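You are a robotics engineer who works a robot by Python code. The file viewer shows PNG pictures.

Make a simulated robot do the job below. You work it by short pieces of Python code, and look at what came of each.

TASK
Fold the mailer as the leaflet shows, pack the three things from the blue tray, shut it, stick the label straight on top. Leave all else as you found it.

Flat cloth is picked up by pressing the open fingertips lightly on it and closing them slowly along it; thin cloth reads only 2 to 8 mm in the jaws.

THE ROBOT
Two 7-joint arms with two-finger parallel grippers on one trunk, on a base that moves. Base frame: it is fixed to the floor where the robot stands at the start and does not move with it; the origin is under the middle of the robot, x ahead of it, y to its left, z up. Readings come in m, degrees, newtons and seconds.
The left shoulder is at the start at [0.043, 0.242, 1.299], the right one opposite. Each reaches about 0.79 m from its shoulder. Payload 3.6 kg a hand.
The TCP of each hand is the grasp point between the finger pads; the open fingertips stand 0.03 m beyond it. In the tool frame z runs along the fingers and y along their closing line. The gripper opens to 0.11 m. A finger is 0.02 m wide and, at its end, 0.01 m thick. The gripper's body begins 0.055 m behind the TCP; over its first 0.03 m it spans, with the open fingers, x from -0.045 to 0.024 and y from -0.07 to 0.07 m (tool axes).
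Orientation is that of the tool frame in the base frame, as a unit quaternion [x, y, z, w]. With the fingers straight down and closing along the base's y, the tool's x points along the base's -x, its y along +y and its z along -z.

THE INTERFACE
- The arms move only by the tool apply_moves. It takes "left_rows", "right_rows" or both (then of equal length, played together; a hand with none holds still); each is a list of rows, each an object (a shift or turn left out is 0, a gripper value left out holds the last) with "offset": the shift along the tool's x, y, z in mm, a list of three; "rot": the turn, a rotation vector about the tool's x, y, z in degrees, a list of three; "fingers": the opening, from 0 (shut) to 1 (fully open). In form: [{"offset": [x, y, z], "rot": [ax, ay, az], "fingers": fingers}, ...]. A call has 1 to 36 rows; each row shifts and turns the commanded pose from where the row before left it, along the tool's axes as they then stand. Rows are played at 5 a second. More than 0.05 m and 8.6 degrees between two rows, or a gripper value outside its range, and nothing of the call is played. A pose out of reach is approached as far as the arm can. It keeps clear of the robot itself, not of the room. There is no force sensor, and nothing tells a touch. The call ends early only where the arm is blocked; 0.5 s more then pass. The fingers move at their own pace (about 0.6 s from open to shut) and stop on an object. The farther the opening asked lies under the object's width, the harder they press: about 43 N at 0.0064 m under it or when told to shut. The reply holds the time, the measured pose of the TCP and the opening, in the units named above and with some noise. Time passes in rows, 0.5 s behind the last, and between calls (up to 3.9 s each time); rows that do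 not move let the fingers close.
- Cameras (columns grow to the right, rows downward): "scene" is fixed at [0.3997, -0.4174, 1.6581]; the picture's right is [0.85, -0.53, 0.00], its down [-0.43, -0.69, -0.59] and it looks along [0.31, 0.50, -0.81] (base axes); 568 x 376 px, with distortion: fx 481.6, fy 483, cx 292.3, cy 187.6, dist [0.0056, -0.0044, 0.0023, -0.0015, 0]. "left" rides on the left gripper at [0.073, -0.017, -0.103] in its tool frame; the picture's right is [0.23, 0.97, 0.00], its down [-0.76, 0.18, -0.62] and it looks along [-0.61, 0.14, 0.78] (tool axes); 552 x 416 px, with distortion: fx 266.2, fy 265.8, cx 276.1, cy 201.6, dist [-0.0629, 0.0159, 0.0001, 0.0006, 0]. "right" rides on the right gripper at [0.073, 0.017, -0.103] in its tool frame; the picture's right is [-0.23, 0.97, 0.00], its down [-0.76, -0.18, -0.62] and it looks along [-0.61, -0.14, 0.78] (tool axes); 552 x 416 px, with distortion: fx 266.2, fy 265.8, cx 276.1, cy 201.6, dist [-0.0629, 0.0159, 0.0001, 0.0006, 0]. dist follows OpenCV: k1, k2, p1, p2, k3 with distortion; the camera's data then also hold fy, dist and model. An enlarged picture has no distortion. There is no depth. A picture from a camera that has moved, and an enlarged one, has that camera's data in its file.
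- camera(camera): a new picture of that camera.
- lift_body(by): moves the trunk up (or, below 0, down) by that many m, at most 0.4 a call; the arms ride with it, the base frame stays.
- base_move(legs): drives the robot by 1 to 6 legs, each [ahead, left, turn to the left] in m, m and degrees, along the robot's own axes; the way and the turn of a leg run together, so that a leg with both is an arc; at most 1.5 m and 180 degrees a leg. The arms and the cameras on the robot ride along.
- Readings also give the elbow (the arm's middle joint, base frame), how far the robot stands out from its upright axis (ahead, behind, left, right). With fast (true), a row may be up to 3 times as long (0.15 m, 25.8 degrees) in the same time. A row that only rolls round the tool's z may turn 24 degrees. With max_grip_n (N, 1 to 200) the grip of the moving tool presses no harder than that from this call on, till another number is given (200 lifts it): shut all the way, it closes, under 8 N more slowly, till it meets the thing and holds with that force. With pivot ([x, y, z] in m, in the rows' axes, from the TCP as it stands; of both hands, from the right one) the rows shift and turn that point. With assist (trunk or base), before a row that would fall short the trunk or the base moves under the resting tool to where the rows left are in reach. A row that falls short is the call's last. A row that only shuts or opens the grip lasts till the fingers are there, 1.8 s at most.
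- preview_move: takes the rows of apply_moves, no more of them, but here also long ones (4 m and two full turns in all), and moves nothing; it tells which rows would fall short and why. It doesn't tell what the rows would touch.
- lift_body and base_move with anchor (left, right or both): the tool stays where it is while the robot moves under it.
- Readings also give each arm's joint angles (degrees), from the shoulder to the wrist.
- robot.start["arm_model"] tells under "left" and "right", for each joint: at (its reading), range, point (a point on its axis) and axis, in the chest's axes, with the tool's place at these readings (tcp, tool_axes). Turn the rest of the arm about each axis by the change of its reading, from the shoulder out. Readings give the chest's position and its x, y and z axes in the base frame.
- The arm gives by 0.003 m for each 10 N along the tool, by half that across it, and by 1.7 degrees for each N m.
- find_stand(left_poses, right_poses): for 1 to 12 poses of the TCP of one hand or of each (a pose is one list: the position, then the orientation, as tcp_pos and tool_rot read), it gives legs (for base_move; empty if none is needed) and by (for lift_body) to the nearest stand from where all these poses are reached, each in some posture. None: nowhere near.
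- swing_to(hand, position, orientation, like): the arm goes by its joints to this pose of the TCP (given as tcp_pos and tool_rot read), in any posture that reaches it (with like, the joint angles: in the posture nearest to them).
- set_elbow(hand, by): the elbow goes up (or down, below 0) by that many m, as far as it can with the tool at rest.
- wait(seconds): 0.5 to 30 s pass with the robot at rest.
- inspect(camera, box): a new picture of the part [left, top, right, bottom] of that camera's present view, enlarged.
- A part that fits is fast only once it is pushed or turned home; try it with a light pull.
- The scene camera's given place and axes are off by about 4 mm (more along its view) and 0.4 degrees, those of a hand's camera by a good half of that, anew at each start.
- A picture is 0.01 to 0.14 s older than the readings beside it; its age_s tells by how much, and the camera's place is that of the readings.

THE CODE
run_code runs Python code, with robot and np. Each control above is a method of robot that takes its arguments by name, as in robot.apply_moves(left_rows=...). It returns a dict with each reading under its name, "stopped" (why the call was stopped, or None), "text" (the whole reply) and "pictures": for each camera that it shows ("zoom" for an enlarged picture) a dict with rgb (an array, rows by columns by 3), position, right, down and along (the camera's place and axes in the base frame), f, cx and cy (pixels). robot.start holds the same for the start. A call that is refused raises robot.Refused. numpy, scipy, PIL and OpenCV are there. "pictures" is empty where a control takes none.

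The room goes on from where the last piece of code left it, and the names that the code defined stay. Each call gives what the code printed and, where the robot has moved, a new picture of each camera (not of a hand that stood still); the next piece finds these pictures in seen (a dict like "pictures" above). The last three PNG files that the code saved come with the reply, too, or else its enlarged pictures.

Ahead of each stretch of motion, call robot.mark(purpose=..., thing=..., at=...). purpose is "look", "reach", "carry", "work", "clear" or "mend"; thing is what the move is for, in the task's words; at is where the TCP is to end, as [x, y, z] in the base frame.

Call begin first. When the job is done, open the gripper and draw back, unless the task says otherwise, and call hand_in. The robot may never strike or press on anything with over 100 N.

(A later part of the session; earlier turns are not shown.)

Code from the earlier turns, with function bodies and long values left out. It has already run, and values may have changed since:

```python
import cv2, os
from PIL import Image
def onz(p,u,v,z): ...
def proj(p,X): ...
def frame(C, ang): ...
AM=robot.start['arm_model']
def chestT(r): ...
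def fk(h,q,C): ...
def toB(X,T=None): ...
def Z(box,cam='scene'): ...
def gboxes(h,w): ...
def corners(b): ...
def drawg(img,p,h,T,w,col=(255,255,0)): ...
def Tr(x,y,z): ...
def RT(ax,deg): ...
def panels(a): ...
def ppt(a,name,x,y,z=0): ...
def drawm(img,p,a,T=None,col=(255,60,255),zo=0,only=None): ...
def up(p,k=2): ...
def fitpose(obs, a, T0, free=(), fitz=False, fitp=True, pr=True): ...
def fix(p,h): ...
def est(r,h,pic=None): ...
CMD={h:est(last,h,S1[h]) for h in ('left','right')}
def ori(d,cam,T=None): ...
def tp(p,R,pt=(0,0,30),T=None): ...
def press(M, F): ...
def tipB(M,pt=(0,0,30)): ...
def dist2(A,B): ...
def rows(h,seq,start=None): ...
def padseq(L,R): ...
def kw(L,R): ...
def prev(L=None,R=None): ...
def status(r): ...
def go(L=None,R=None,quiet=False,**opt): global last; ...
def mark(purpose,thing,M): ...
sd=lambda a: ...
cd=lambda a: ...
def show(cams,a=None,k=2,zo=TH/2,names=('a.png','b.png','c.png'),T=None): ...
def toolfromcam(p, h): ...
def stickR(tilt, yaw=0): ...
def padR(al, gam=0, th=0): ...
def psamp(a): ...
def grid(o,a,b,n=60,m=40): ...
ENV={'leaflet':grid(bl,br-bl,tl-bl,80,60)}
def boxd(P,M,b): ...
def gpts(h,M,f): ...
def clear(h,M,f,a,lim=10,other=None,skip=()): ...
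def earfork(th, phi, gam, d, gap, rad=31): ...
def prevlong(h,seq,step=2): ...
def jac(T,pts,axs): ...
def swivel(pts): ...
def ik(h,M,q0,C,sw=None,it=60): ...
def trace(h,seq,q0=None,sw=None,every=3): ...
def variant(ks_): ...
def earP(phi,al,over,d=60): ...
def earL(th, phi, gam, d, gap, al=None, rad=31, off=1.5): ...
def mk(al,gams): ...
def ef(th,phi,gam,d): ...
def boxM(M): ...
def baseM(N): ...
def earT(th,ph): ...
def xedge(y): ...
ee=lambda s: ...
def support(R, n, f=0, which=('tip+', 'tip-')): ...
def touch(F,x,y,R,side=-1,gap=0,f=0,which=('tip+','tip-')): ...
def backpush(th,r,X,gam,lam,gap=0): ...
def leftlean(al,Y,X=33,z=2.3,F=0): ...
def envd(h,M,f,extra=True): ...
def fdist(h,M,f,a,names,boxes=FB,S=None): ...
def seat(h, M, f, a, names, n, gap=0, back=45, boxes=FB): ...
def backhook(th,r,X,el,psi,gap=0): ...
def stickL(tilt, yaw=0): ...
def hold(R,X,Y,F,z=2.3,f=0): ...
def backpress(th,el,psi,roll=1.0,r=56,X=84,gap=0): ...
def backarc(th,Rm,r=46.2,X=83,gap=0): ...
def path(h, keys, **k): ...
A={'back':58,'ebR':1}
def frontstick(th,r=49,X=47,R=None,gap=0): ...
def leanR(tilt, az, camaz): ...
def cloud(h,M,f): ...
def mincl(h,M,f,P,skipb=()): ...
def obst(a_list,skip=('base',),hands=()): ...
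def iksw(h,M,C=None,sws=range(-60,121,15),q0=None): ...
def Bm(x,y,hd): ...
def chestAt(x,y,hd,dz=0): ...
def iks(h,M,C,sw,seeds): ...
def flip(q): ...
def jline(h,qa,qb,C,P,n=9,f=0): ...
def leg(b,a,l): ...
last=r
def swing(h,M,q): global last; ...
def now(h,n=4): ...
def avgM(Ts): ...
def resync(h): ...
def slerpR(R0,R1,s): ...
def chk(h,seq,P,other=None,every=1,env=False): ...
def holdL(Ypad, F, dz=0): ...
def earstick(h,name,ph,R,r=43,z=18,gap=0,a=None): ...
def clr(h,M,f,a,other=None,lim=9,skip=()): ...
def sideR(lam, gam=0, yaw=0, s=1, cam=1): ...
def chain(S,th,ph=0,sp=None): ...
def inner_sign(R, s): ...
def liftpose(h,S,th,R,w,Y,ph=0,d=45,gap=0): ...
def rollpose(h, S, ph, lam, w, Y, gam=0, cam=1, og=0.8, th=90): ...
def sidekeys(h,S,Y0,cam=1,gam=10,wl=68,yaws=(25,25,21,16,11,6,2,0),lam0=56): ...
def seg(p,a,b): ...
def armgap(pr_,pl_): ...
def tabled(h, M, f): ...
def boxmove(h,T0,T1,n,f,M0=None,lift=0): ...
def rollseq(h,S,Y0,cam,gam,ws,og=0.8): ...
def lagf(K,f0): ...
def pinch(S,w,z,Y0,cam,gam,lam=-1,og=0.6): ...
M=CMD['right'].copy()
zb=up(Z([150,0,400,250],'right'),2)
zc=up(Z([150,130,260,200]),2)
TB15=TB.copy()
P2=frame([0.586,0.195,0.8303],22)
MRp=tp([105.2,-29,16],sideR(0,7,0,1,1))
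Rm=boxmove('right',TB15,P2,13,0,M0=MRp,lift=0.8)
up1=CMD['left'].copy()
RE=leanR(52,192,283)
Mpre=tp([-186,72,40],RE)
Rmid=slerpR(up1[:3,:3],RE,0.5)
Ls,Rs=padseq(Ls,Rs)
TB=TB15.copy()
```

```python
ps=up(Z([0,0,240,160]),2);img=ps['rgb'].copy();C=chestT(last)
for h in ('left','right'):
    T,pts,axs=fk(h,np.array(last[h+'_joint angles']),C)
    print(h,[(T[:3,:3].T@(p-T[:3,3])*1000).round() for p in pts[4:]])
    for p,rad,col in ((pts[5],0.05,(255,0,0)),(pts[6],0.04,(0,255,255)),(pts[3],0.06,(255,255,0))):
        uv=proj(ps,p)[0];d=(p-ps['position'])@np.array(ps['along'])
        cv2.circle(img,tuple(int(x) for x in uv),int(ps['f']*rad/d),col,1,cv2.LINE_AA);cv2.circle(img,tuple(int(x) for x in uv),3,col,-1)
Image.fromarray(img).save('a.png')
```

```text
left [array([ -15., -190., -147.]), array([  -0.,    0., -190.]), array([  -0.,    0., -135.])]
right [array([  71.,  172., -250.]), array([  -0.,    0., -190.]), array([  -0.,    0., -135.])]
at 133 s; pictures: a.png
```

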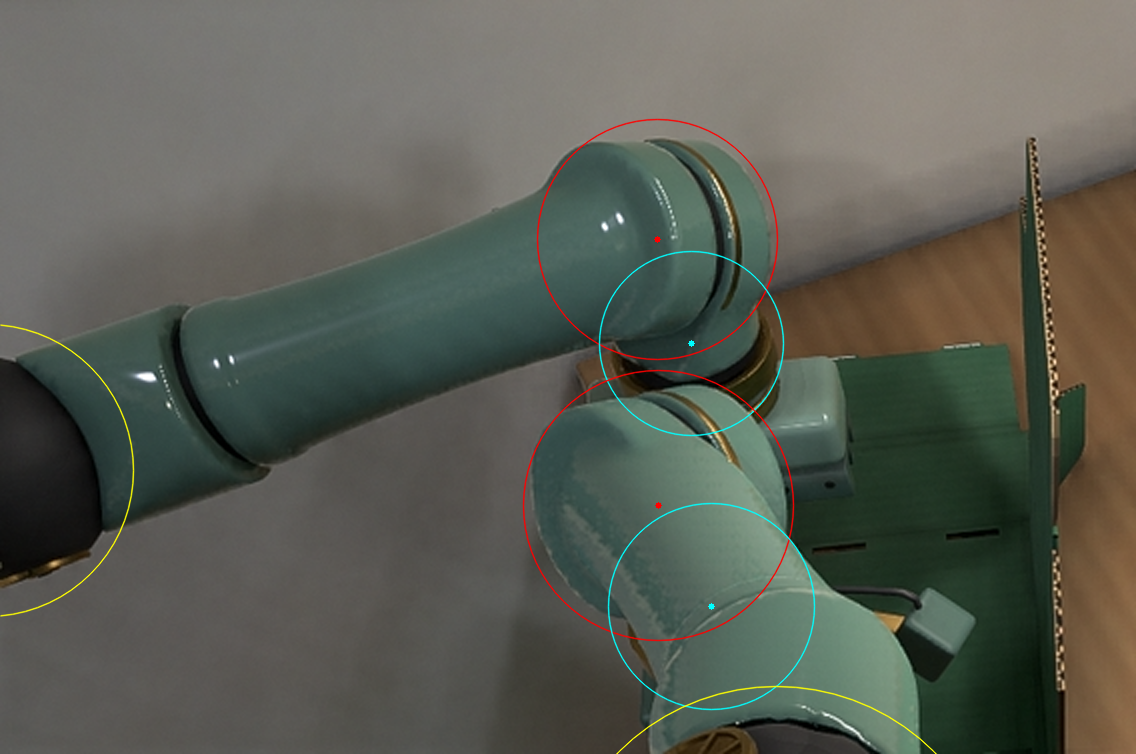

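```python
def ywall(x): return 0.648-(x-0.1)*0.029
def wtrace(h,seq,every=2,q0=None,C=None):
    C=chestT(last) if C is None else C;q=np.array(last[h+'_joint angles']) if q0 is None else q0;rg=np.array(AM[h]['range']);o=[]
    for i,(M,f) in enumerate(seq):
        q,e,pts=ik(h,M,q,C);P=gpts(h,M,f)
        if h=='left': g=[ywall(pts[5][0])-pts[5][1]-0.055,ywall(pts[3][0])-pts[3][1]-0.07,(ywall(P[:,0])-P[:,1]).min()]
        else: g=[pts[5][1]+0.45-0.055,pts[3][1]+0.45-0.07,P[:,1].min()+0.45]
        mg=np.minimum(q-rg[:,0],rg[:,1]-q)
        if i%every==0 or i==len(seq)-1: print(i,q.round(),'wall w/e/g',np.round(np.array(g)*1000),'elb',pts[3].round(2),'BAD' if e>2e-3 else '','LIM' if mg.min()<4 else '')
    return q
qL=wtrace('left',Ls,every=3)
TB=P2.copy();AL=dict(A)
RE=leanR(52,192,283)
EBL={ph:earstick('left','ebL',ph,RE) for ph in (-30,-10,12,36,60,84,106,126,144,160)}
for ph,M in EBL.items(): print(ph,tipB(M).round(1),clr('left',M,0,{**A,'ebL':ph},None))
qL=wtrace('left',[(M,0) for M in EBL.values()],q0=qL,every=3)
RF=leanR(52,180,270)
EFL={ph:earstick('left','efL',ph,RF) for ph in (-5,20,44,66,88,108,126,144,163)}
for ph,M in EFL.items(): print(ph,tipB(M).round(1),clr('left',M,0,{**A,'efL':ph,'ebL':85},None))
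qL=wtrace('left',[(M,0) for M in EFL.values()],q0=qL,every=3)
KL=sidekeys('left','L',-29,cam=-1,gam=0.01,yaws=(30,30,26,20,14,8,3,0),lam0=53)
print([tabled('left',M,f) for M,f,_ in KL[:4]])
qL=wtrace('left',[(M,f) for M,f,_ in KL],q0=qL,every=2)
TB=TB15.copy()
```

```text
0 [  62.   35.  -44.   85.  107. -134.  -43.] wall w/e/g [181.  94. 127.] elb [0.29 0.48 1.02]  
3 [  70.   38.  -49.   84.  121. -139.  -31.] wall w/e/g [170.  82. 120.] elb [0.3  0.49 1.06]  
6 [  72.   42.  -51.   80.  130. -135.  -16.] wall w/e/g [131.  67. 101.] elb [0.29 0.51 1.07]  
9 [  71.   48.  -51.   80.  138. -128.   -3.] wall w/e/g [89. 48. 82.] elb [0.26 0.53 1.07]  
12 [  67.   53.  -50.   80.  141. -118.    8.] wall w/e/g [54. 34. 45.] elb [0.23 0.54 1.07]  
15 [  62.   55.  -48.   81.  141. -106.   19.] wall w/e/g [36. 29. 32.] elb [0.22 0.55 1.07]  
18 [ 58.  56. -47.  82. 138. -90.  29.] wall w/e/g [33. 28. 32.] elb [0.2  0.55 1.06]  
21 [ 53.  56. -47.  82. 132. -73.  40.] wall w/e/g [39. 32. 31.] elb [0.2  0.54 1.04]  
22 [ 52.  54. -47.  80. 129. -68.  44.] wall w/e/g [44. 36. 35.] elb [0.2  0.54 1.03]  
-30 [-124.8  117.4   14.6] {'tip+|table': 6.6, 'tip+|ebL': 7.1, 'fin+|ebL': 0.3, 'fin-|ebL': 0.1}
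-10 [-143.5   95.3   15.5] {'tip+|table': 7.5, 'tip+|ebL': 1.7, 'fin+|ebL': 1.3, 'tip-|ebL': 2.5, 'fin-|ebL': 0.0}
12 [-150.    70.8   16.4] {'tip+|table': 8.4, 'tip+|ebL': 1.7, 'tip+|oL': 6.3, 'fin+|ebL': 4.1, 'tip-|ebL': 0.8, 'fin-|ebL': 0.0}
36 [-146.8   50.5   16.9] {'tip+|table': 8.9, 'tip+|ebL': 2.4, 'tip+|oL': 6.7, 'tip-|ebL': 0.1, 'fin-|ebL': 4.5}
60 [-134.9   33.8   17.5] {'tip+|ebL': 2.1, 'tip+|oL': 7.3, 'tip-|ebL': 0.1}
84 [-118.5   24.5   17.9] {'tip+|ebL': 5.2, 'tip+|oL': 7.7, 'tip-|ebL': 0.1}
106 [-99.6  23.1  18.2] {'tip+|base': 7.9, 'tip+|ebL': 5.0, 'tip+|oL': 7.9, 'tip-|ebL': 0.0}
126 [-87.   26.2  18.6] {'tip+|base': 8.4, 'tip+|ebL': 4.1, 'tip-|ebL': 0.1}
144 [-77.2  31.4  19.1] {'tip+|base': 8.9, 'tip+|ebL': 4.4, 'tip-|ebL': 0.0, 'dark|dL': 8.1}
160 [-68.3  41.2  19.2] {'tip+|ebL': 2.2, 'tip-|ebL': 0.0, 'dark|dL': -1.1}
0 [ 58.  40. -50.  64. 124. -69.  42.] wall w/e/g [81. 82. 73.] elb [0.26 0.49 1.02]  
3 [ 49.  52. -49.  86. 122. -60.  46.] wall w/e/g [88. 44. 80.] elb [0.2  0.53 1.02]  
6 [ 48.  51. -53.  95. 112. -54.  56.] wall w/e/g [142.  48. 134.] elb [0.2  0.53 1.01]  
9 [ 52.  45. -54.  90. 109. -55.  58.] wall w/e/g [164.  65. 155.] elb [0.23 0.51 1.01]  
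-5 [-146.7  -81.    17.8] {'tip+|efL': 0.2, 'fin+|efL': 2.4, 'tip-|efL': 0.1, 'fin-|efL': 0.0}
20 [-149.7  -61.2   17.9] {'tip+|efL': 3.0, 'tip+|oL': 7.7, 'tip-|efL': 0.1, 'fin-|efL': 6.1}
44 [-144.6  -43.4   17.9] {'tip+|efL': 4.7, 'tip+|oL': 7.8, 'tip-|efL': 0.0}
66 [-132.4  -29.4   17.9] {'tip+|efL': 6.3, 'tip+|oL': 7.8, 'tip-|efL': 0.0}
88 [-114.1  -21.5   18. ] {'tip+|efL': 6.5, 'tip+|oL': 7.8, 'tip-|efL': 0.1}
108 [-101.2  -20.3   18. ] {'tip+|base': 7.9, 'tip+|efL': 6.3, 'tip+|oL': 7.9, 'tip-|efL': 0.0}
126 [-88.8 -22.9  18.1] {'tip+|base': 8.2, 'tip+|efL': 4.7, 'tip-|efL': 0.0}
144 [-77.  -29.6  18.1] {'tip+|base': 8.0, 'tip+|efL': 3.3, 'tip-|efL': 0.0}
163 [-67.4 -40.   18.1] {'tip+|base': 8.0, 'tip+|efL': 2.2, 'fin+|efL': 7.9, 'tip-|efL': 0.0, 'fin-|efL': 5.6}
0 [ 36.  66. -49. 110. 124. -55.  40.] wall w/e/g [123.  16. 116.] elb [0.13 0.56 1.05]  
3 [ 44.  58. -50.  98. 125. -63.  42.] wall w/e/g [115.  32. 109.] elb [0.17 0.54 1.03]  
6 [ 48.  52. -53.  97. 119. -62.  48.] wall w/e/g [153.  47. 146.] elb [0.2  0.53 1.01]  
8 [ 47.  51. -54. 101. 114. -58.  52.] wall w/e/g [179.  50. 172.] elb [0.2  0.52 1.01]  
[43.6, 44.9, 53.5, 68.2]
0 [ 12.  70. -39. 101. 126. -24.  24.] wall w/e/g [67. 17. 61.] elb [0.07 0.56 1.05]  
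2 [ 16.  78. -38. 108. 129. -29.  30.] wall w/e/g [58.  2. 51.] elb [0.07 0.58 1.09]  
4 [ 28.  76. -37. 108. 131. -49.  40.] wall w/e/g [60.  2. 52.] elb [0.09 0.58 1.09]  
6 [ 41.  66. -40. 105. 131. -67.  48.] wall w/e/g [85. 13. 78.] elb [0.14 0.56 1.06]  
8 [ 46.  59. -43. 106. 124. -67.  55.] wall w/e/g [127.  26. 120.] elb [0.17 0.55 1.04]  
10 [ 50.  54. -47. 105. 120. -68.  60.] wall w/e/g [156.  38. 149.] elb [0.19 0.54 1.03]  
12 [ 61.  50. -57. 106. 110. -80.  79.] wall w/e/g [202.  46. 195.] elb [0.23 0.53 1.05]  
14 [ 70.  44. -67. 104. 107. -94.  94.] wall w/e/g [252.  64. 248.] elb [0.28 0.51 1.06]  
16 [  77.   37.  -76.  100.  109. -108.  106.] wall w/e/g [300.  89. 299.] elb [0.31 0.48 1.08]  
18 [  79.   34.  -80.   98.  109. -112.  109.] wall w/e/g [313.  98. 301.] elb [0.32 0.47 1.08]  
19 [  78.   35.  -80.   98.  109. -111.  109.] wall w/e/g [309.  95. 297.] elb [0.32 0.48 1.08]
at 133 s; pictures: none, as the robot has not moved
```

```python
mark('reach','right side wall (to grip it)',MRp)
r=go(R=[(MRp,2/110),(MRp,2/110)],quiet=True);print(r['right_width'])
fR=2/110
Rm=boxmove('right',TB15,P2,13,fR,M0=MRp,lift=0.8);MRh=Rm[-1][0].copy();MRh[2,3]-=0.006
TB=P2.copy()
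Ls=path('left',[(up1,18/110,3),(tp([-222,8,92],Rmid),0),(tp([-196,40,75],slerpR(up1[:3,:3],RE,0.85)),0),(Mpre,0)],w=8.4)
Rs=[(MRp,fR)]*3+Rm+[(MRh,fR)]
mark('carry','mailer',MRh)
r=go(Ls,Rs)
pp=show(['scene','left','right'],A)
```

```text
0.0086
left tip [-181.6   72.4   39.7] aim [-186.   72.   40.] drot [ 0.2 -0.2 -0. ] w 0.0001 elbow [0.2022, 0.5389, 1.0321] q [52.3, 53.9, -48.1, 80.3, 129.0, -66.9, 43.7]
right tip [105.5 -29.2  17. ] aim [105.2 -29.   10. ] drot [-0.2 -0.  -0.3] w 0.0084 elbow [0.5029, -0.1895, 1.1569] q [99.0, 14.2, -108.7, 84.5, 108.1, -80.4, -95.3]
t 139.0 stopped None chest [0.1252, 0.0331, 1.1711] out [0.617, 0.326, 0.555, 0.362]
at 139 s; pictures: scene, right, left, a.png, b.png, c.png
```

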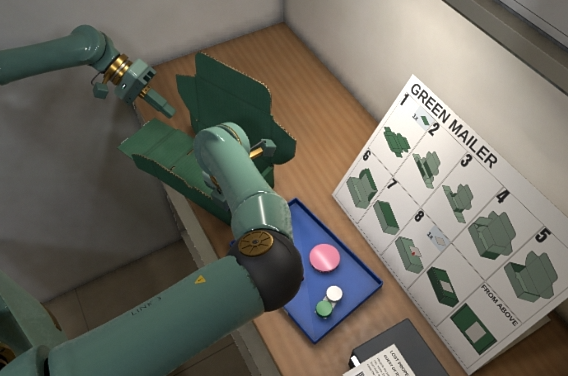

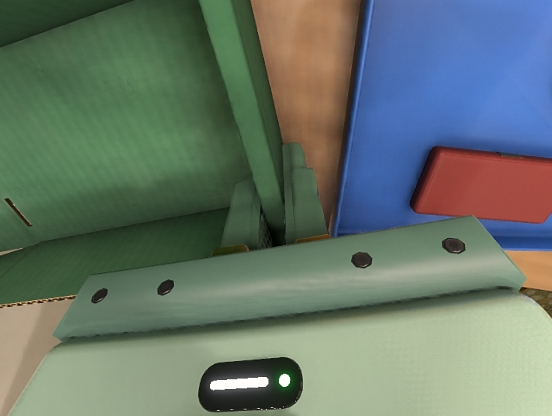

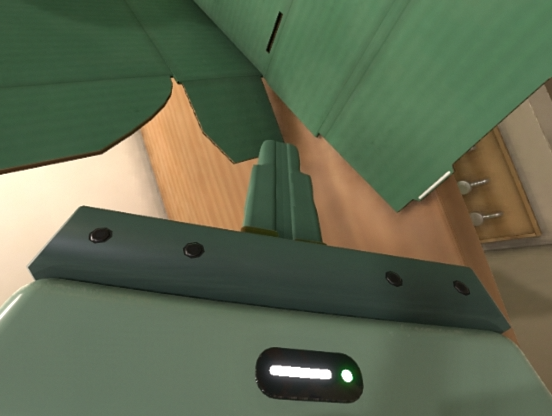

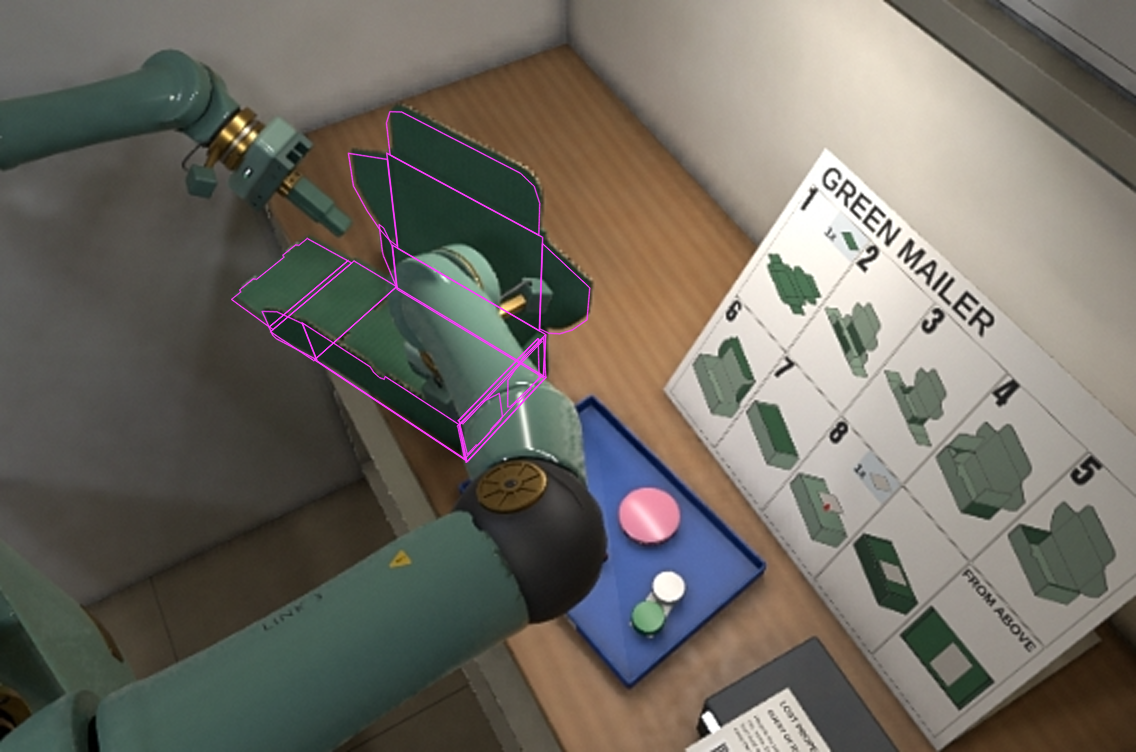

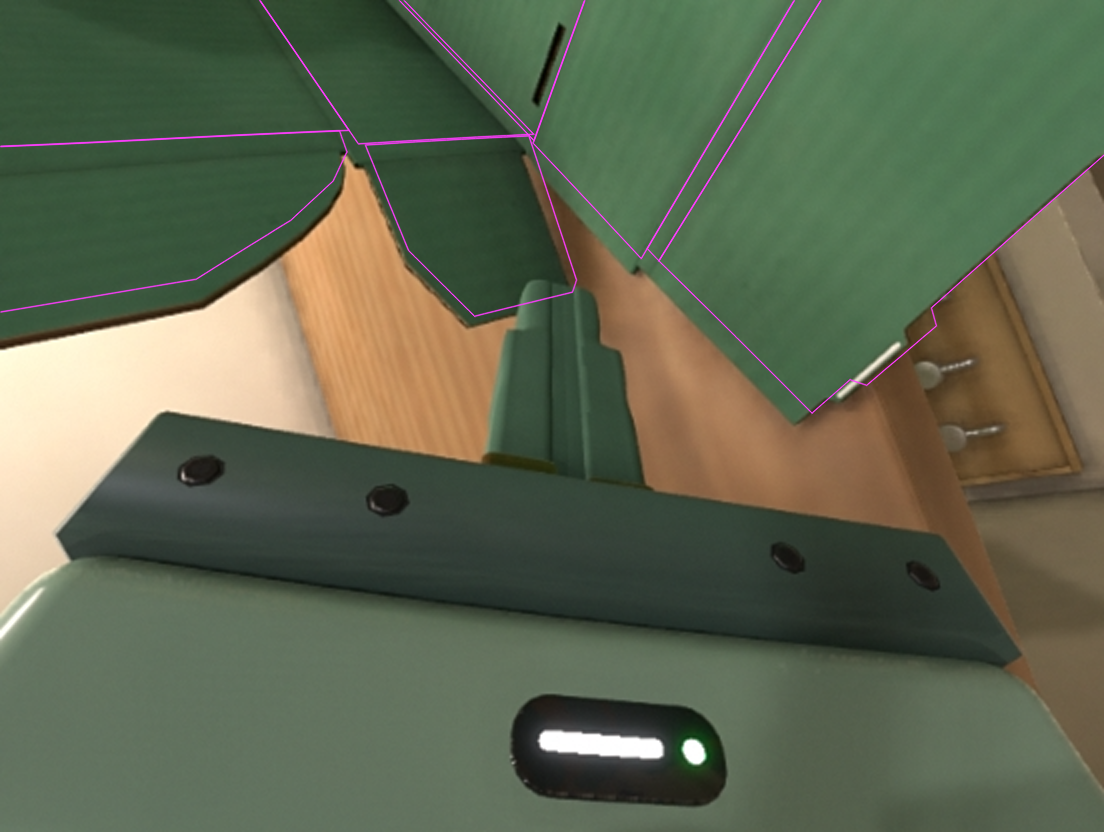

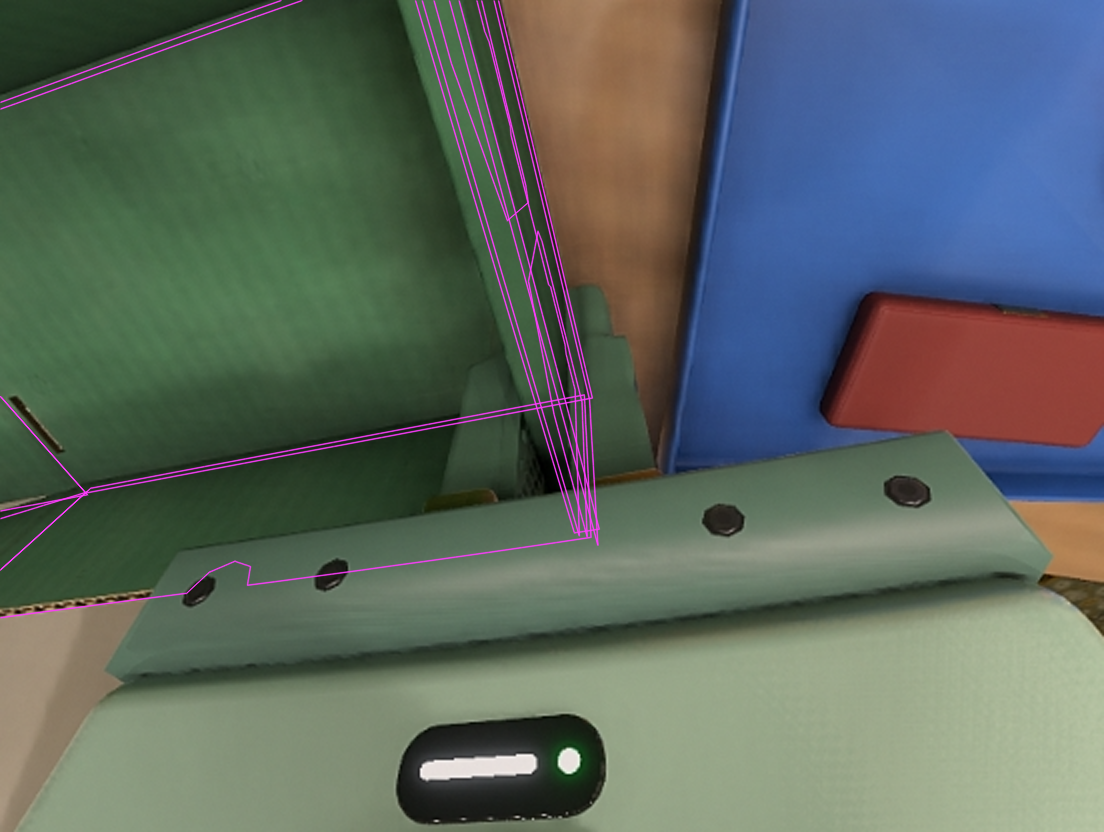

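```python
ps,pl,pr=pp
za=up(Z([105,105,225,200]),2);Image.fromarray(za['rgb']).save('a.png')
obs=[(pl,795,422,'iL',-64,58.5,1.15),(pl,633,271,'oL',-67,65,1.15),(pl,470,326,'ebL',-60,47,0),(pl,405,262,'ebL',-35,61.5,0),(pl,356,163,'back',-105,66,0),(pl,205,303,'dL',-57,55,0),(pl,527,148,'base',-106,65,1.15),
(ps,308,238,'iL',-64,58.5,1.15),(ps,238,298,'iL',-64,-58.5,1.15),(ps,353,151,'dL',-57,97,0),(ps,398,106,'tuck',-78,57,0)]
T_,a_=fitpose(obs,A,TB,free=['back','ebL','dL'],fitp=True)
show([za,pl,pr],a_,T=T_,names=('a.png','b.png','c.png'))
```

```text
d [ 8.3   1.25  1.09 -0.  ] C [0.5943 0.1963 0.8303] ang 23.09 {'back': np.float64(84.2), 'ebL': np.float64(-29.4), 'dL': np.float64(-2.2)} res [ 1.4 -1.1 -0.2 -0.8 -0.  -0.2 -0.3  0.  -0.3 -0.4 -1.3 -0.4 -1.1  2.5
  1.7 -1.6 -3.1  0.3 -0.2 -1.4  1.   1.4]
at 139 s; pictures: a.png, b.png, c.png
```

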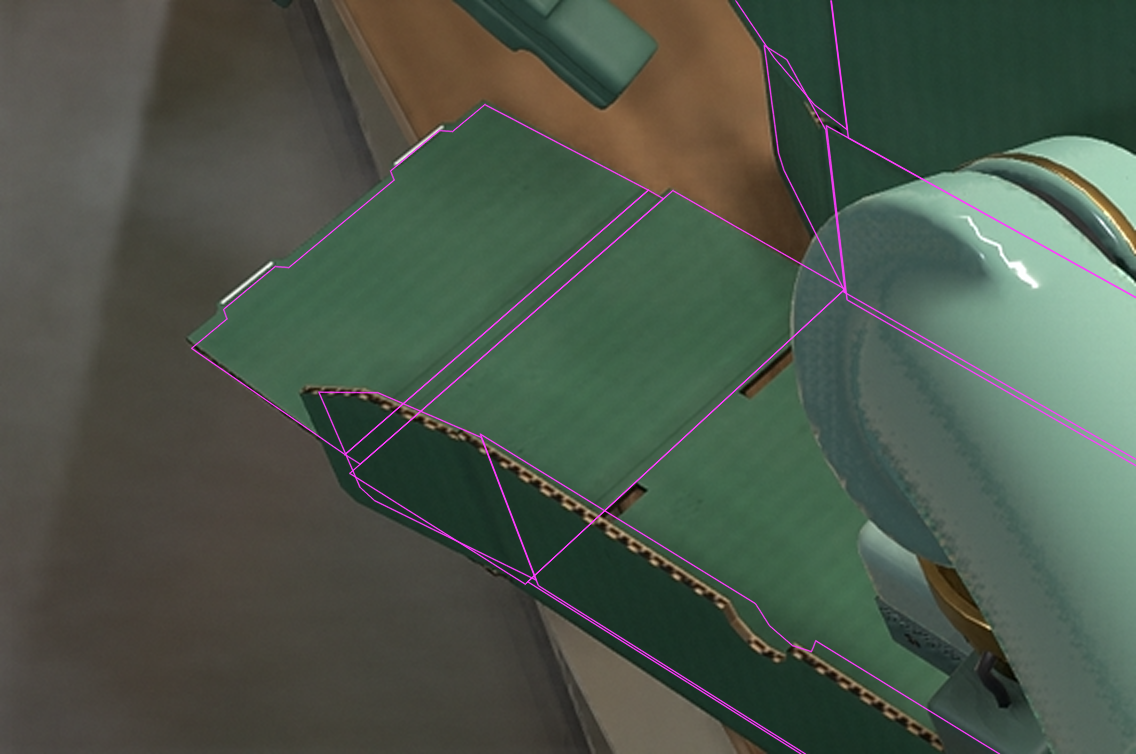

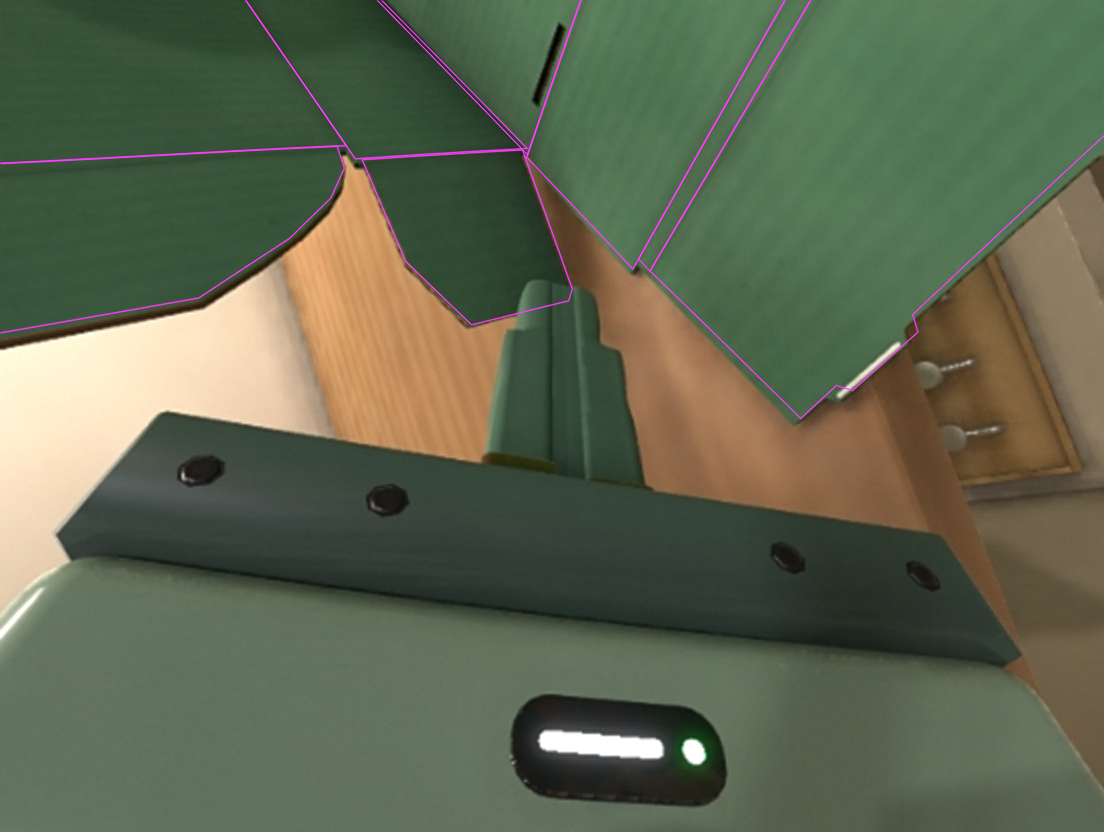

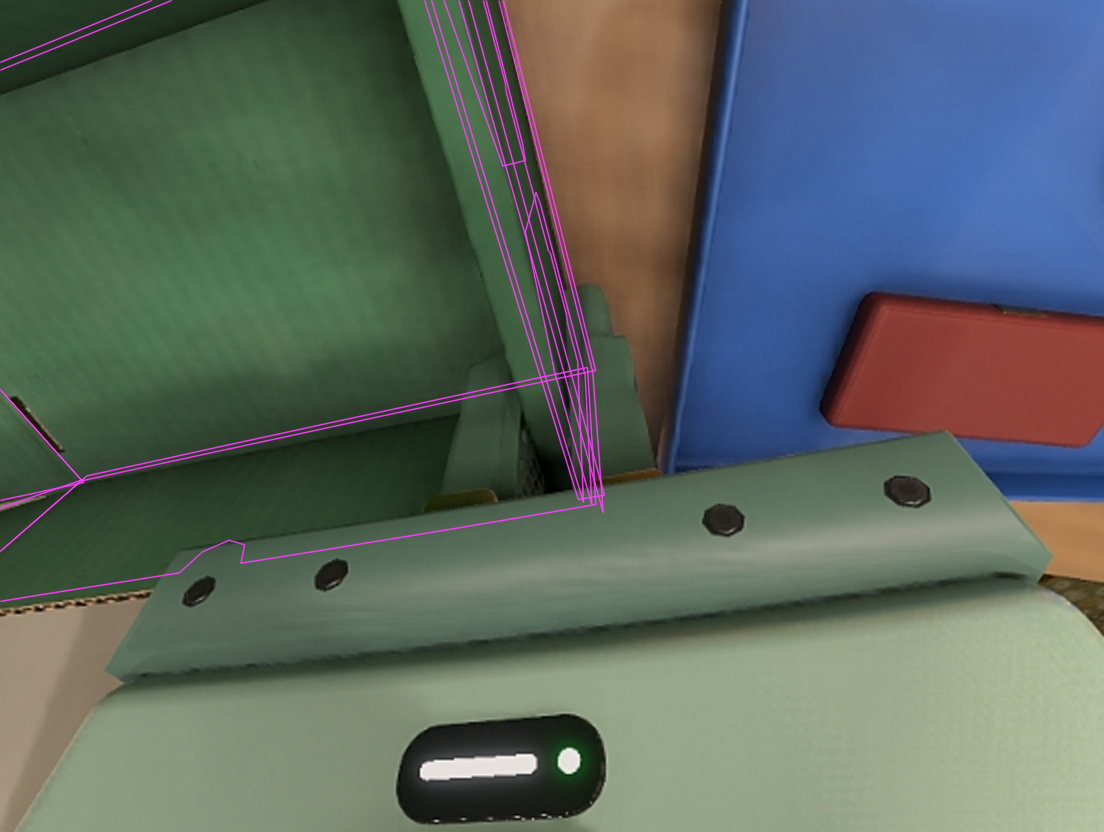

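```python
obs2=obs[:7]+[(za,484,101,'iL',-64,58.5,1.15),(za,187,340,'iL',-64,-58.5,1.15),(za,672,188,'oL',-67,65,1.15),(za,728,604,'front',-10,-65.5,0),(za,795,648,'front',10,-65.5,0),(za,303,390,'efL',-60,-47,0),(za,372,394,'efL',-35,-61.5,0),(za,645,487,'base',-101,-20,1.15),(za,745,395,'base',-101,20,1.15),
 (pr,14,398,'base',-101,-20,1.15),(pr,60,450,'base',-101,-46,1.15),(pl,562,26,'base',-101,20,1.15),(pl,536,104,'base',-101,46,1.15)]
T_,a_=fitpose(obs2,A,TB,free=['back','ebL','dL','front','efL'],fitp=True)
print('right pinch in that frame',toB(now('right')[:3,3]+0.03*now('right')[:3,2],T_).round(1))
show([za,pl,pr],a_,T=T_,names=('a.png','b.png','c.png'))
```

```text
d [ 4.36  1.95 -0.07  0.  ] C [0.5904 0.1969 0.8303] ang 21.93 {'back': np.float64(83.4), 'ebL': np.float64(-29.6), 'dL': np.float64(-1.3), 'front': np.float64(89.6), 'efL': np.float64(-6.3)} res [ 1.   0.6  0.2 -0.1  0.3  0.1  0.1  0.4  0.  -0.4 -1.   0.3 -0.3  1.8
  0.6 -0.4  0.1 -0.2 -0.4  0.2  1.4  0.8 -0.5 -0.6  0.6 -0.1 -2.2 -0.9
  0.5 -0.   0.7  0.6 -0.7 -2.3 -0.2 -1.2  0.6 -2.5  0.2 -2.7]
right pinch in that frame [103.7 -32.8  16.6]
at 139 s; pictures: a.png, b.png, c.png
```

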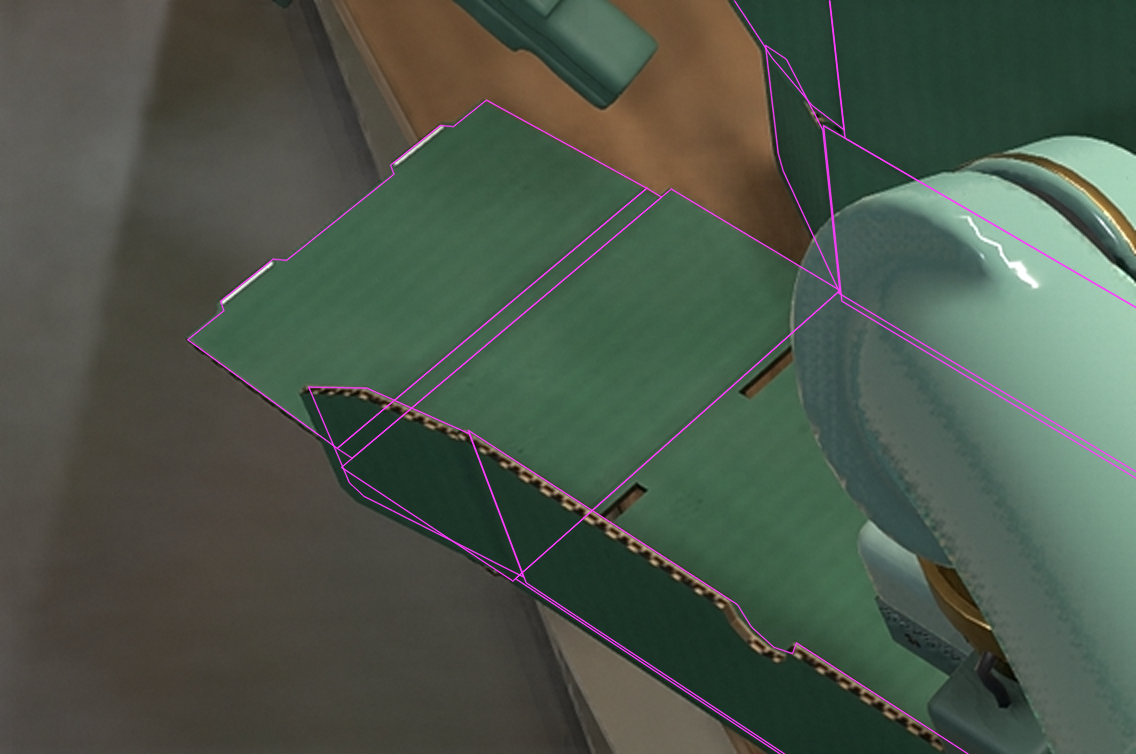

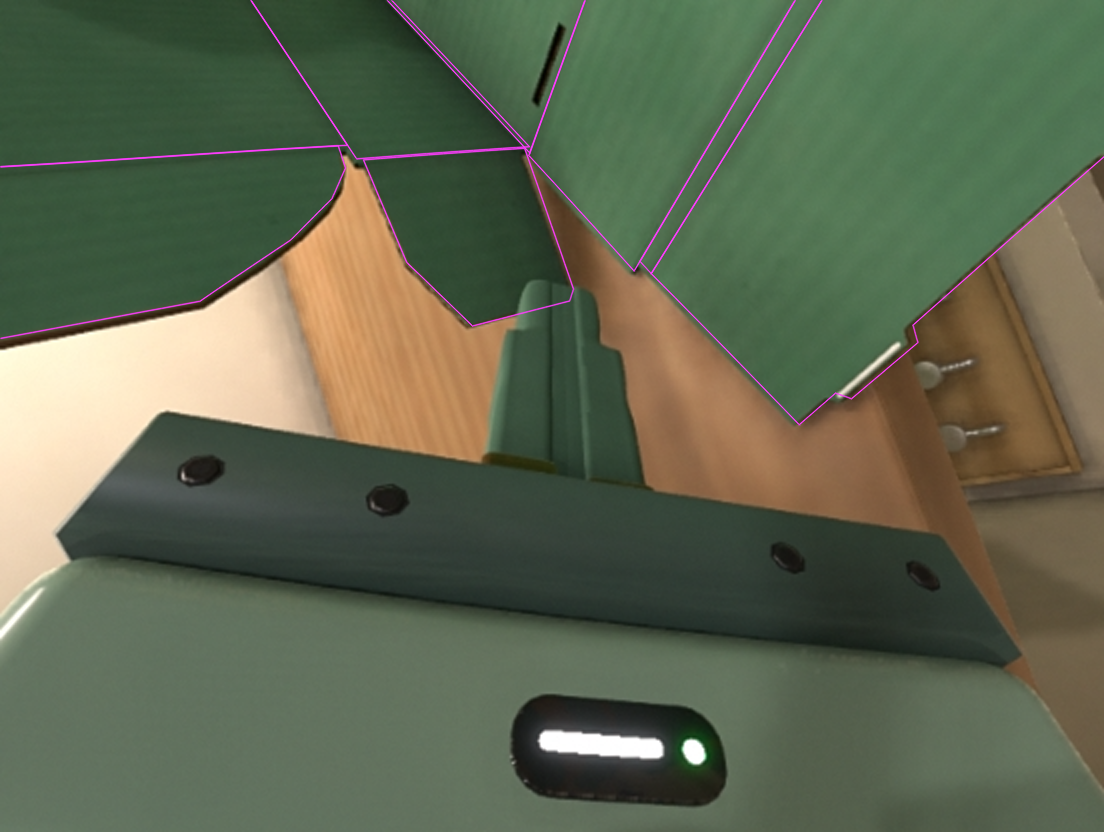

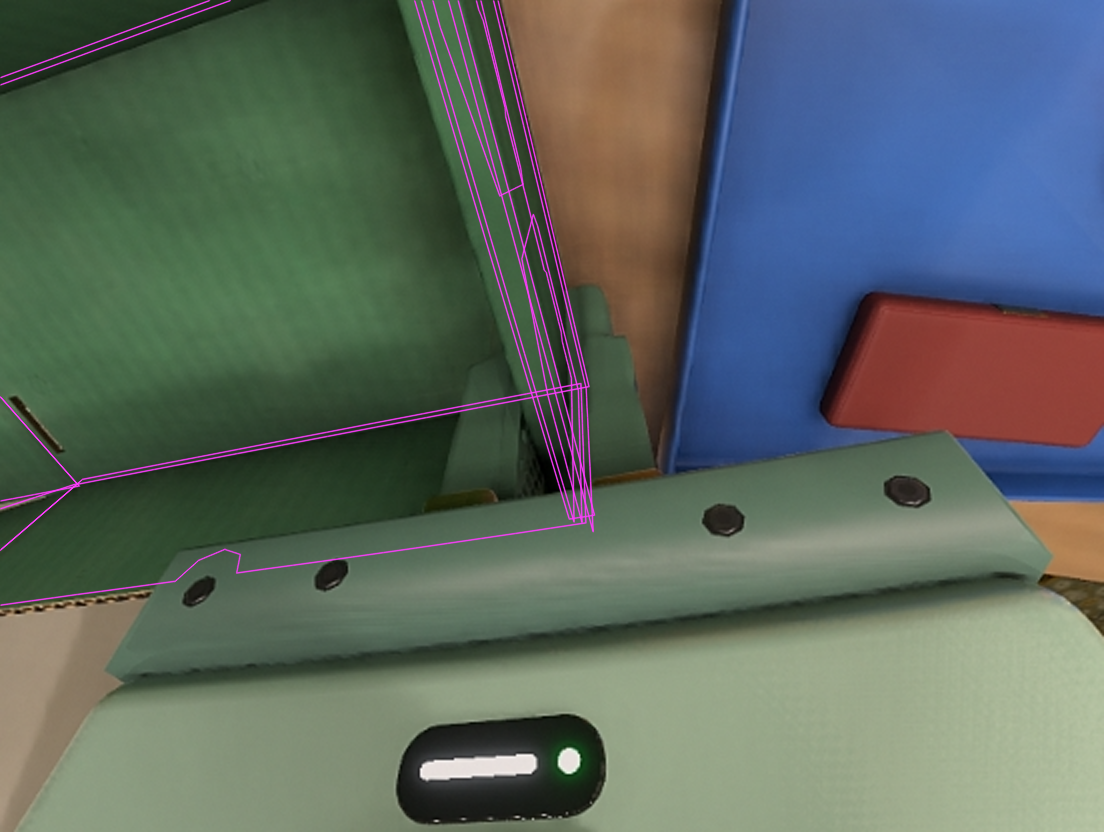

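```python
TB=T_.copy();A.update({k:round(float(v),1) for k,v in a_.items()});resync('left');print(tipB(CMD['left']).round(1))
RHd=('right',now('right'),0.076)
RE2=leanR(55,201,291);RE=leanR(52,192,283)
EBL={ph:earstick('left','ebL',ph,RE if ph<70 else (slerpR(RE,RE2,0.5) if ph<100 else RE2)) for ph in (-10,12,36,60,84,106,126,144,160)}
for ph in (126,144,160): print(ph,tipB(EBL[ph]).round(1),clr('left',EBL[ph],0,{**A,'ebL':ph},RHd))
La=path('left',[(tp([-176,98,24],RE),0,1),(tp([-163,115,18],RE),0,1),(tp([-146,114,17],RE),0,1)])
chk('left',La,obst([A],skip=()))
Lb=path('left',[(EBL[p_],0,1) for p_ in EBL]+[(EBL[160],0,1)],start=La[-1][0])
wtrace('left',La+Lb,every=3);prev(La+Lb)
```

```text
[-182.3   68.8   39.4]
126 [-87.   26.2  18.6] {'tip+|base': 8.1, 'tip+|ebL': 5.5, 'tip-|ebL': 0.0}
144 [-75.9  33.2  18.9] {'tip+|base': 8.4, 'tip+|ebL': 3.4, 'tip-|ebL': 0.1}
160 [-68.4  41.1  19.2] {'tip+|base': 8.7, 'tip+|ebL': 2.6, 'tip-|ebL': 0.0}
left 0:12.1tip-/z16 1:8.8tip-/z10 2:2.7fin-/z9
0 [ 56.  47. -49.  68. 130. -71.  40.] wall w/e/g [40. 56. 32.] elb [0.23 0.52 1.03]  
3 [ 56.  44. -50.  70. 126. -67.  42.] wall w/e/g [71. 65. 63.] elb [0.24 0.51 1.02]  
6 [ 49.  53. -51.  90. 120. -57.  49.] wall w/e/g [103.  41.  95.] elb [0.19 0.53 1.02]  
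9 [ 47.  52. -55.  99.  99. -41.  65.] wall w/e/g [163.  47. 156.] elb [0.19 0.53 1.01]  
12 [ 50.  48. -56.  95.  98. -43.  66.] wall w/e/g [174.  59. 167.] elb [0.21 0.52 1.01]  
left_rows 13 max step 33.7 4.5
every row is in reach
at 139 s; pictures: scene
```

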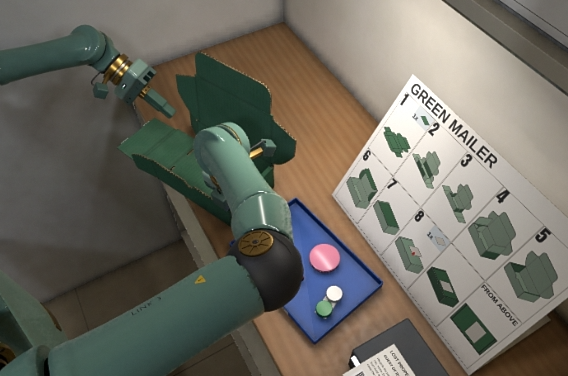

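```python
mark('work','back left ear (fold in)',EBL[160])
r=go(La+Lb)
pp=show(['scene','left'],{**A,'ebL':158})
```

```text
left tip [-70.5  37.6  19.4] aim [-68.4  41.1  19.2] drot [ 0.   0.3 -0. ] w 0.0001 elbow [0.2126, 0.5177, 1.003] q [48.8, 47.8, -54.4, 96.0, 96.4, -44.0, 67.9]
right tip [106.8 -33.4  16.5] aim [105.4 -33.6  10. ] drot [-0.1 -0.1 -0.6] w 0.0084 elbow [0.5029, -0.1895, 1.1569] q [99.0, 14.3, -108.7, 84.5, 108.1, -80.4, -95.1]
t 141.9 stopped None chest [0.1251, 0.033, 1.1711] out [0.617, 0.326, 0.535, 0.362]
at 142 s; pictures: scene, left, a.png, b.png
```

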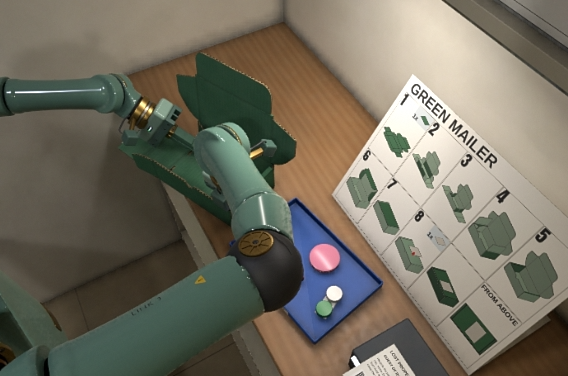

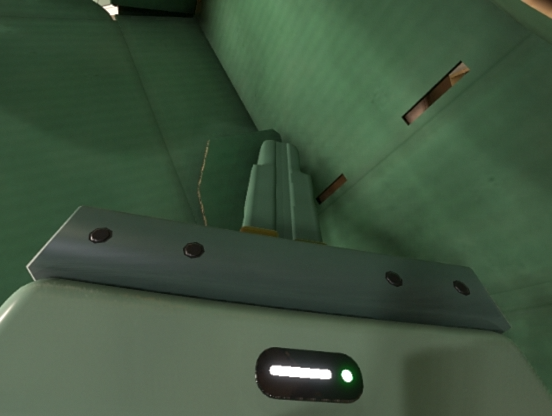

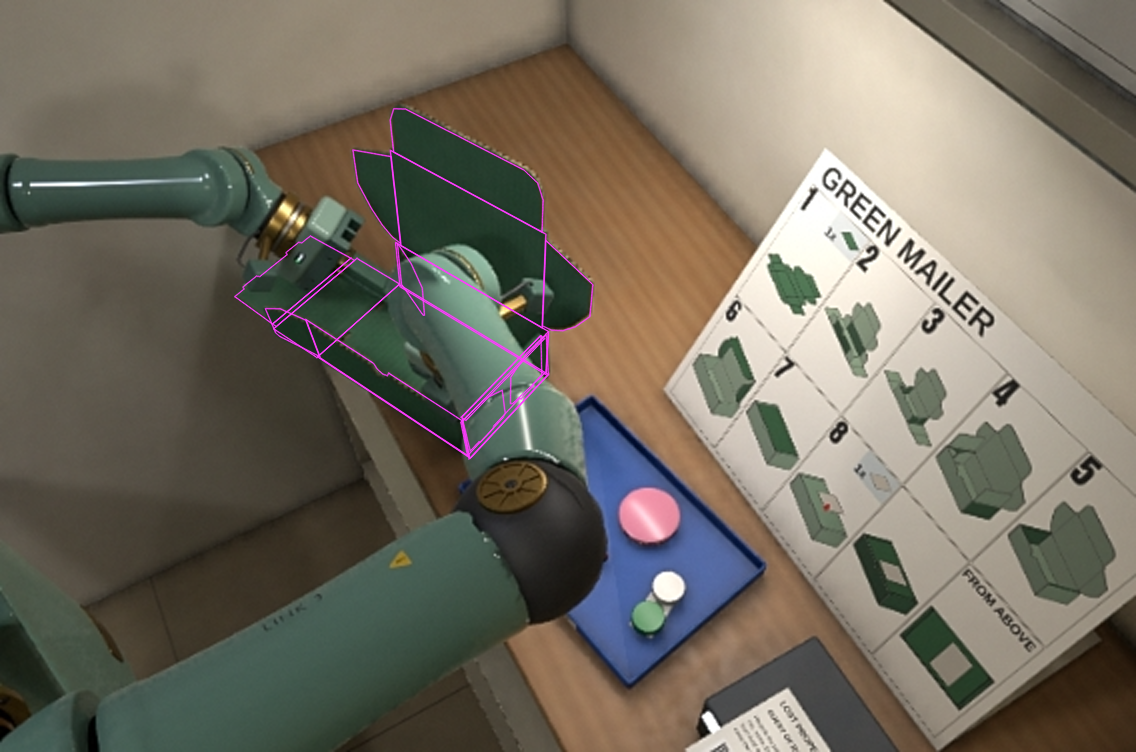

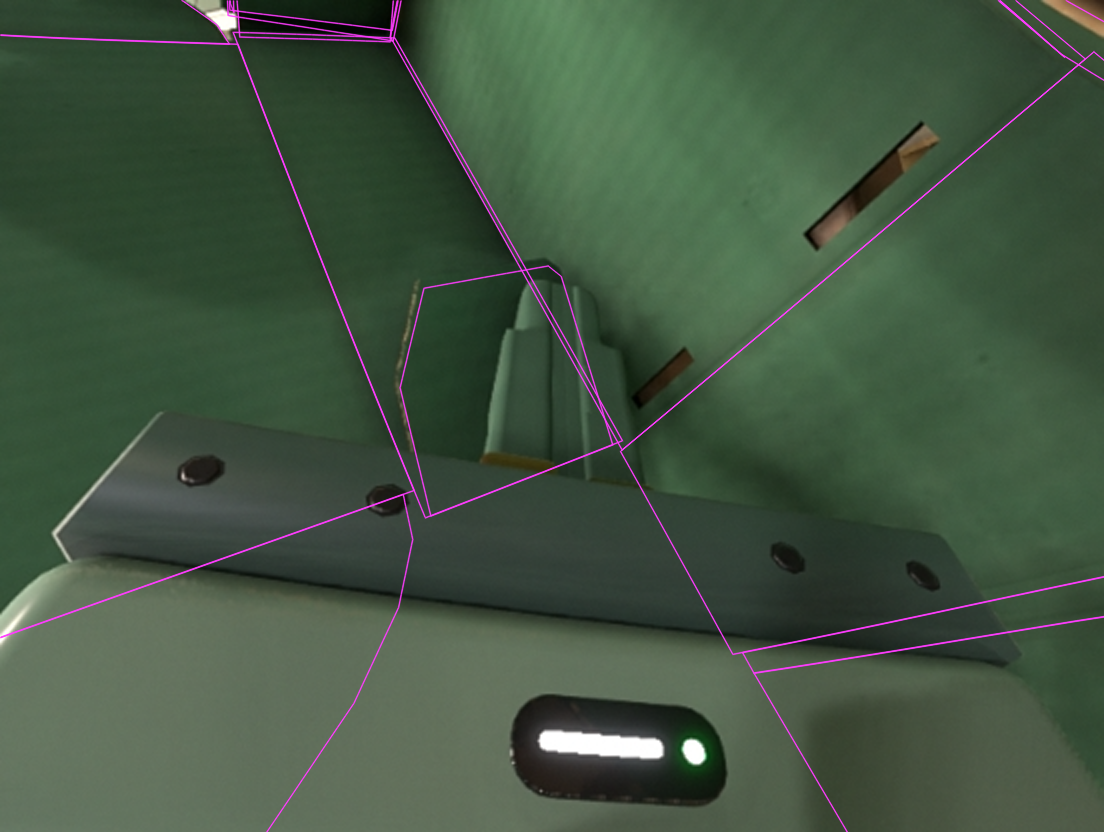

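```python
pl=pp[1]
T_,a_=fitpose([(pl,417,281,'ebL',-60,47,0),(pl,397,383,'ebL',-35,61.5,0),(pl,545,259,'ebL',-60,6,0)],{**A,'ebL':155},TB,free=['ebL'],fitp=False)
print(tipB(now('left',6)).round(1))
RF=leanR(52,184,274)
EFL={ph:earstick('left','efL',ph,RF) for ph in (-5,20,44,66,88,108,126,144,163)}
La=path('left',[(EBL[144],0,1),(EBL[106],0,1),(tp([-126,16,19],RE2),0,1),(tp([-154,-2,20],RE),0,1),(tp([-174,-34,21],RF),0,1),(tp([-178,-68,21],RF),0,1)])
chk('left',La,obst([A],skip=('ebL',)));q_=wtrace('left',La+[(tp([-174,-86,20],RF),0),(tp([-150,-86,18],RF),0)]+[(M,0) for M in EFL.values()],every=2)
```

```text
d [0. 0. 0. 0.] C [0.5904 0.1969 0.8303] ang 21.93 {'ebL': np.float64(158.1)} res [2.  1.6 0.9 1.  1.3 1.7]
[-69.6  38.8  20.7]
left 0:9.6tip+/z11 1:8.9tip+/z10 2:9.7tip+/z11 3:10.4tip+/z11 4:11.0tip+/z12 5:11.7tip+/z13 6:12.0tip+/z13 7:7.0tip-/z13
0 [ 48.  49. -54.  97.  97. -43.  67.] wall w/e/g [171.  55. 163.] elb [0.2  0.52 1.  ]  
2 [ 42.  57. -51. 101. 106. -42.  58.] wall w/e/g [131.  34. 124.] elb [0.16 0.54 1.02]  
4 [ 43.  60. -49.  98. 120. -53.  48.] wall w/e/g [100.  26.  92.] elb [0.16 0.55 1.03]  
6 [ 40.  64. -47.  99. 129. -60.  38.] wall w/e/g [82. 19. 74.] elb [0.14 0.56 1.04]  
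8 [ 32.  71. -46. 111. 127. -50.  37.] wall w/e/g [103.   8.  95.] elb [0.11 0.57 1.07]  
10 [ 36.  67. -49. 111. 120. -51.  43.] wall w/e/g [125.  15. 118.] elb [0.12 0.56 1.05]  
12 [ 40.  61. -49. 103. 123. -57.  43.] wall w/e/g [113.  24. 105.] elb [0.15 0.55 1.03]  
14 [ 45.  55. -51.  98. 120. -59.  47.] wall w/e/g [132.  38. 124.] elb [0.18 0.54 1.02]  
16 [ 47.  52. -53.  99. 116. -58.  51.] wall w/e/g [155.  46. 147.] elb [0.19 0.53 1.01]  
18 [ 47.  52. -55. 103. 110. -55.  56.] wall w/e/g [182.  48. 175.] elb [0.19 0.53 1.01]
at 142 s; pictures: none, as the robot has not moved
```

```python
C=chestT(last);q=np.array(last['left_joint angles']);print(swivel(fk('left',q,C)[1]))
for s in (55,45,35):
    q,e,pts=ik('left',CMD['left'],q,C,s);print(s,q.round(),pts[3].round(3))
KL=sidekeys('left','L',-24,cam=-1,gam=0.01,yaws=(20,20,17,13,9,5,2,0),lam0=54)
seq=La+[(tp([-174,-86,20],RF),0),(tp([-150,-86,18],RF),0)]+[(M,0) for M in EFL.values()]+[(EFL[108],0),(tp([-160,-20,30],RF),0),(tp([-275,-45,45],KL[0][0][:3,:3]),0)]+[(M,f) for M,f,_ in KL]
q_=wtrace('left',seq,every=3,q0=q);print([tabled('left',M,f) for M,f,_ in KL[:4]])
```

```text
70.25834248711784
55 [ 38.  40. -36.  95.  93. -57.  68.] [0.202 0.485 0.961]
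45 [ 34.  34. -27.  95.  91. -66.  69.] [0.198 0.46  0.937]
35 [ 31.  27. -18.  95.  89. -75.  69.] [0.198 0.431 0.916]
0 [ 29.  29. -17.  97.  90. -75.  69.] wall w/e/g [171. 140. 163.] elb [0.19 0.44 0.92]  
3 [ 24.  38. -12.  99. 103. -79.  63.] wall w/e/g [113. 102. 105.] elb [0.15 0.47 0.93]  
6 [ 21.  44. -11.  99. 118. -89.  54.] wall w/e/g [82. 78. 74.] elb [0.13 0.5  0.95]  
9 [ 12.  45.  -9. 112. 112. -83.  58.] wall w/e/g [125.  84. 117.] elb [0.09 0.49 0.95]  
12 [ 22.  42. -14. 103. 113. -86.  57.] wall w/e/g [113.  88. 105.] elb [0.14 0.49 0.94]  
15 [ 29.  36. -19.  98. 108. -86.  60.] wall w/e/g [143. 107. 136.] elb [0.17 0.47 0.93]  
18 [ 28.  34. -22. 103. 102. -84.  64.] wall w/e/g [182. 119. 175.] elb [0.17 0.46 0.93]  
21 [ -2.  54.  11. 106. 122. -77.  52.] wall w/e/g [19. 56. 11.] elb [0.04 0.52 0.99]  
24 [  7.  49.   1.  99. 118. -77.  47.] wall w/e/g [32. 69. 24.] elb [0.07 0.51 0.96]  
27 [ 24.  52. -11. 101. 126. -87.  56.] wall w/e/g [59. 51. 51.] elb [0.13 0.53 0.99]  
30 [ 34.  45. -20. 103. 119. -87.  63.] wall w/e/g [121.  69. 114.] elb [0.18 0.51 0.97]  
33 [ 44.  42. -31. 104. 112. -92.  75.] wall w/e/g [173.  78. 166.] elb [0.22 0.5  0.98]  
36 [  59.   37.  -50.  102.  107. -110.   96.] wall w/e/g [248.  90. 244.] elb [0.27 0.48 1.01]  
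39 [  68.   31.  -64.   96.  108. -124.  110.] wall w/e/g [306. 114. 299.] elb [0.31 0.46 1.04]  
41 [  68.   32.  -65.   96.  108. -125.  111.] wall w/e/g [305. 113. 293.] elb [0.31 0.46 1.03]  
[33.4, 34.7, 47.0, 53.2]
at 142 s; pictures: none, as the robot has not moved
```

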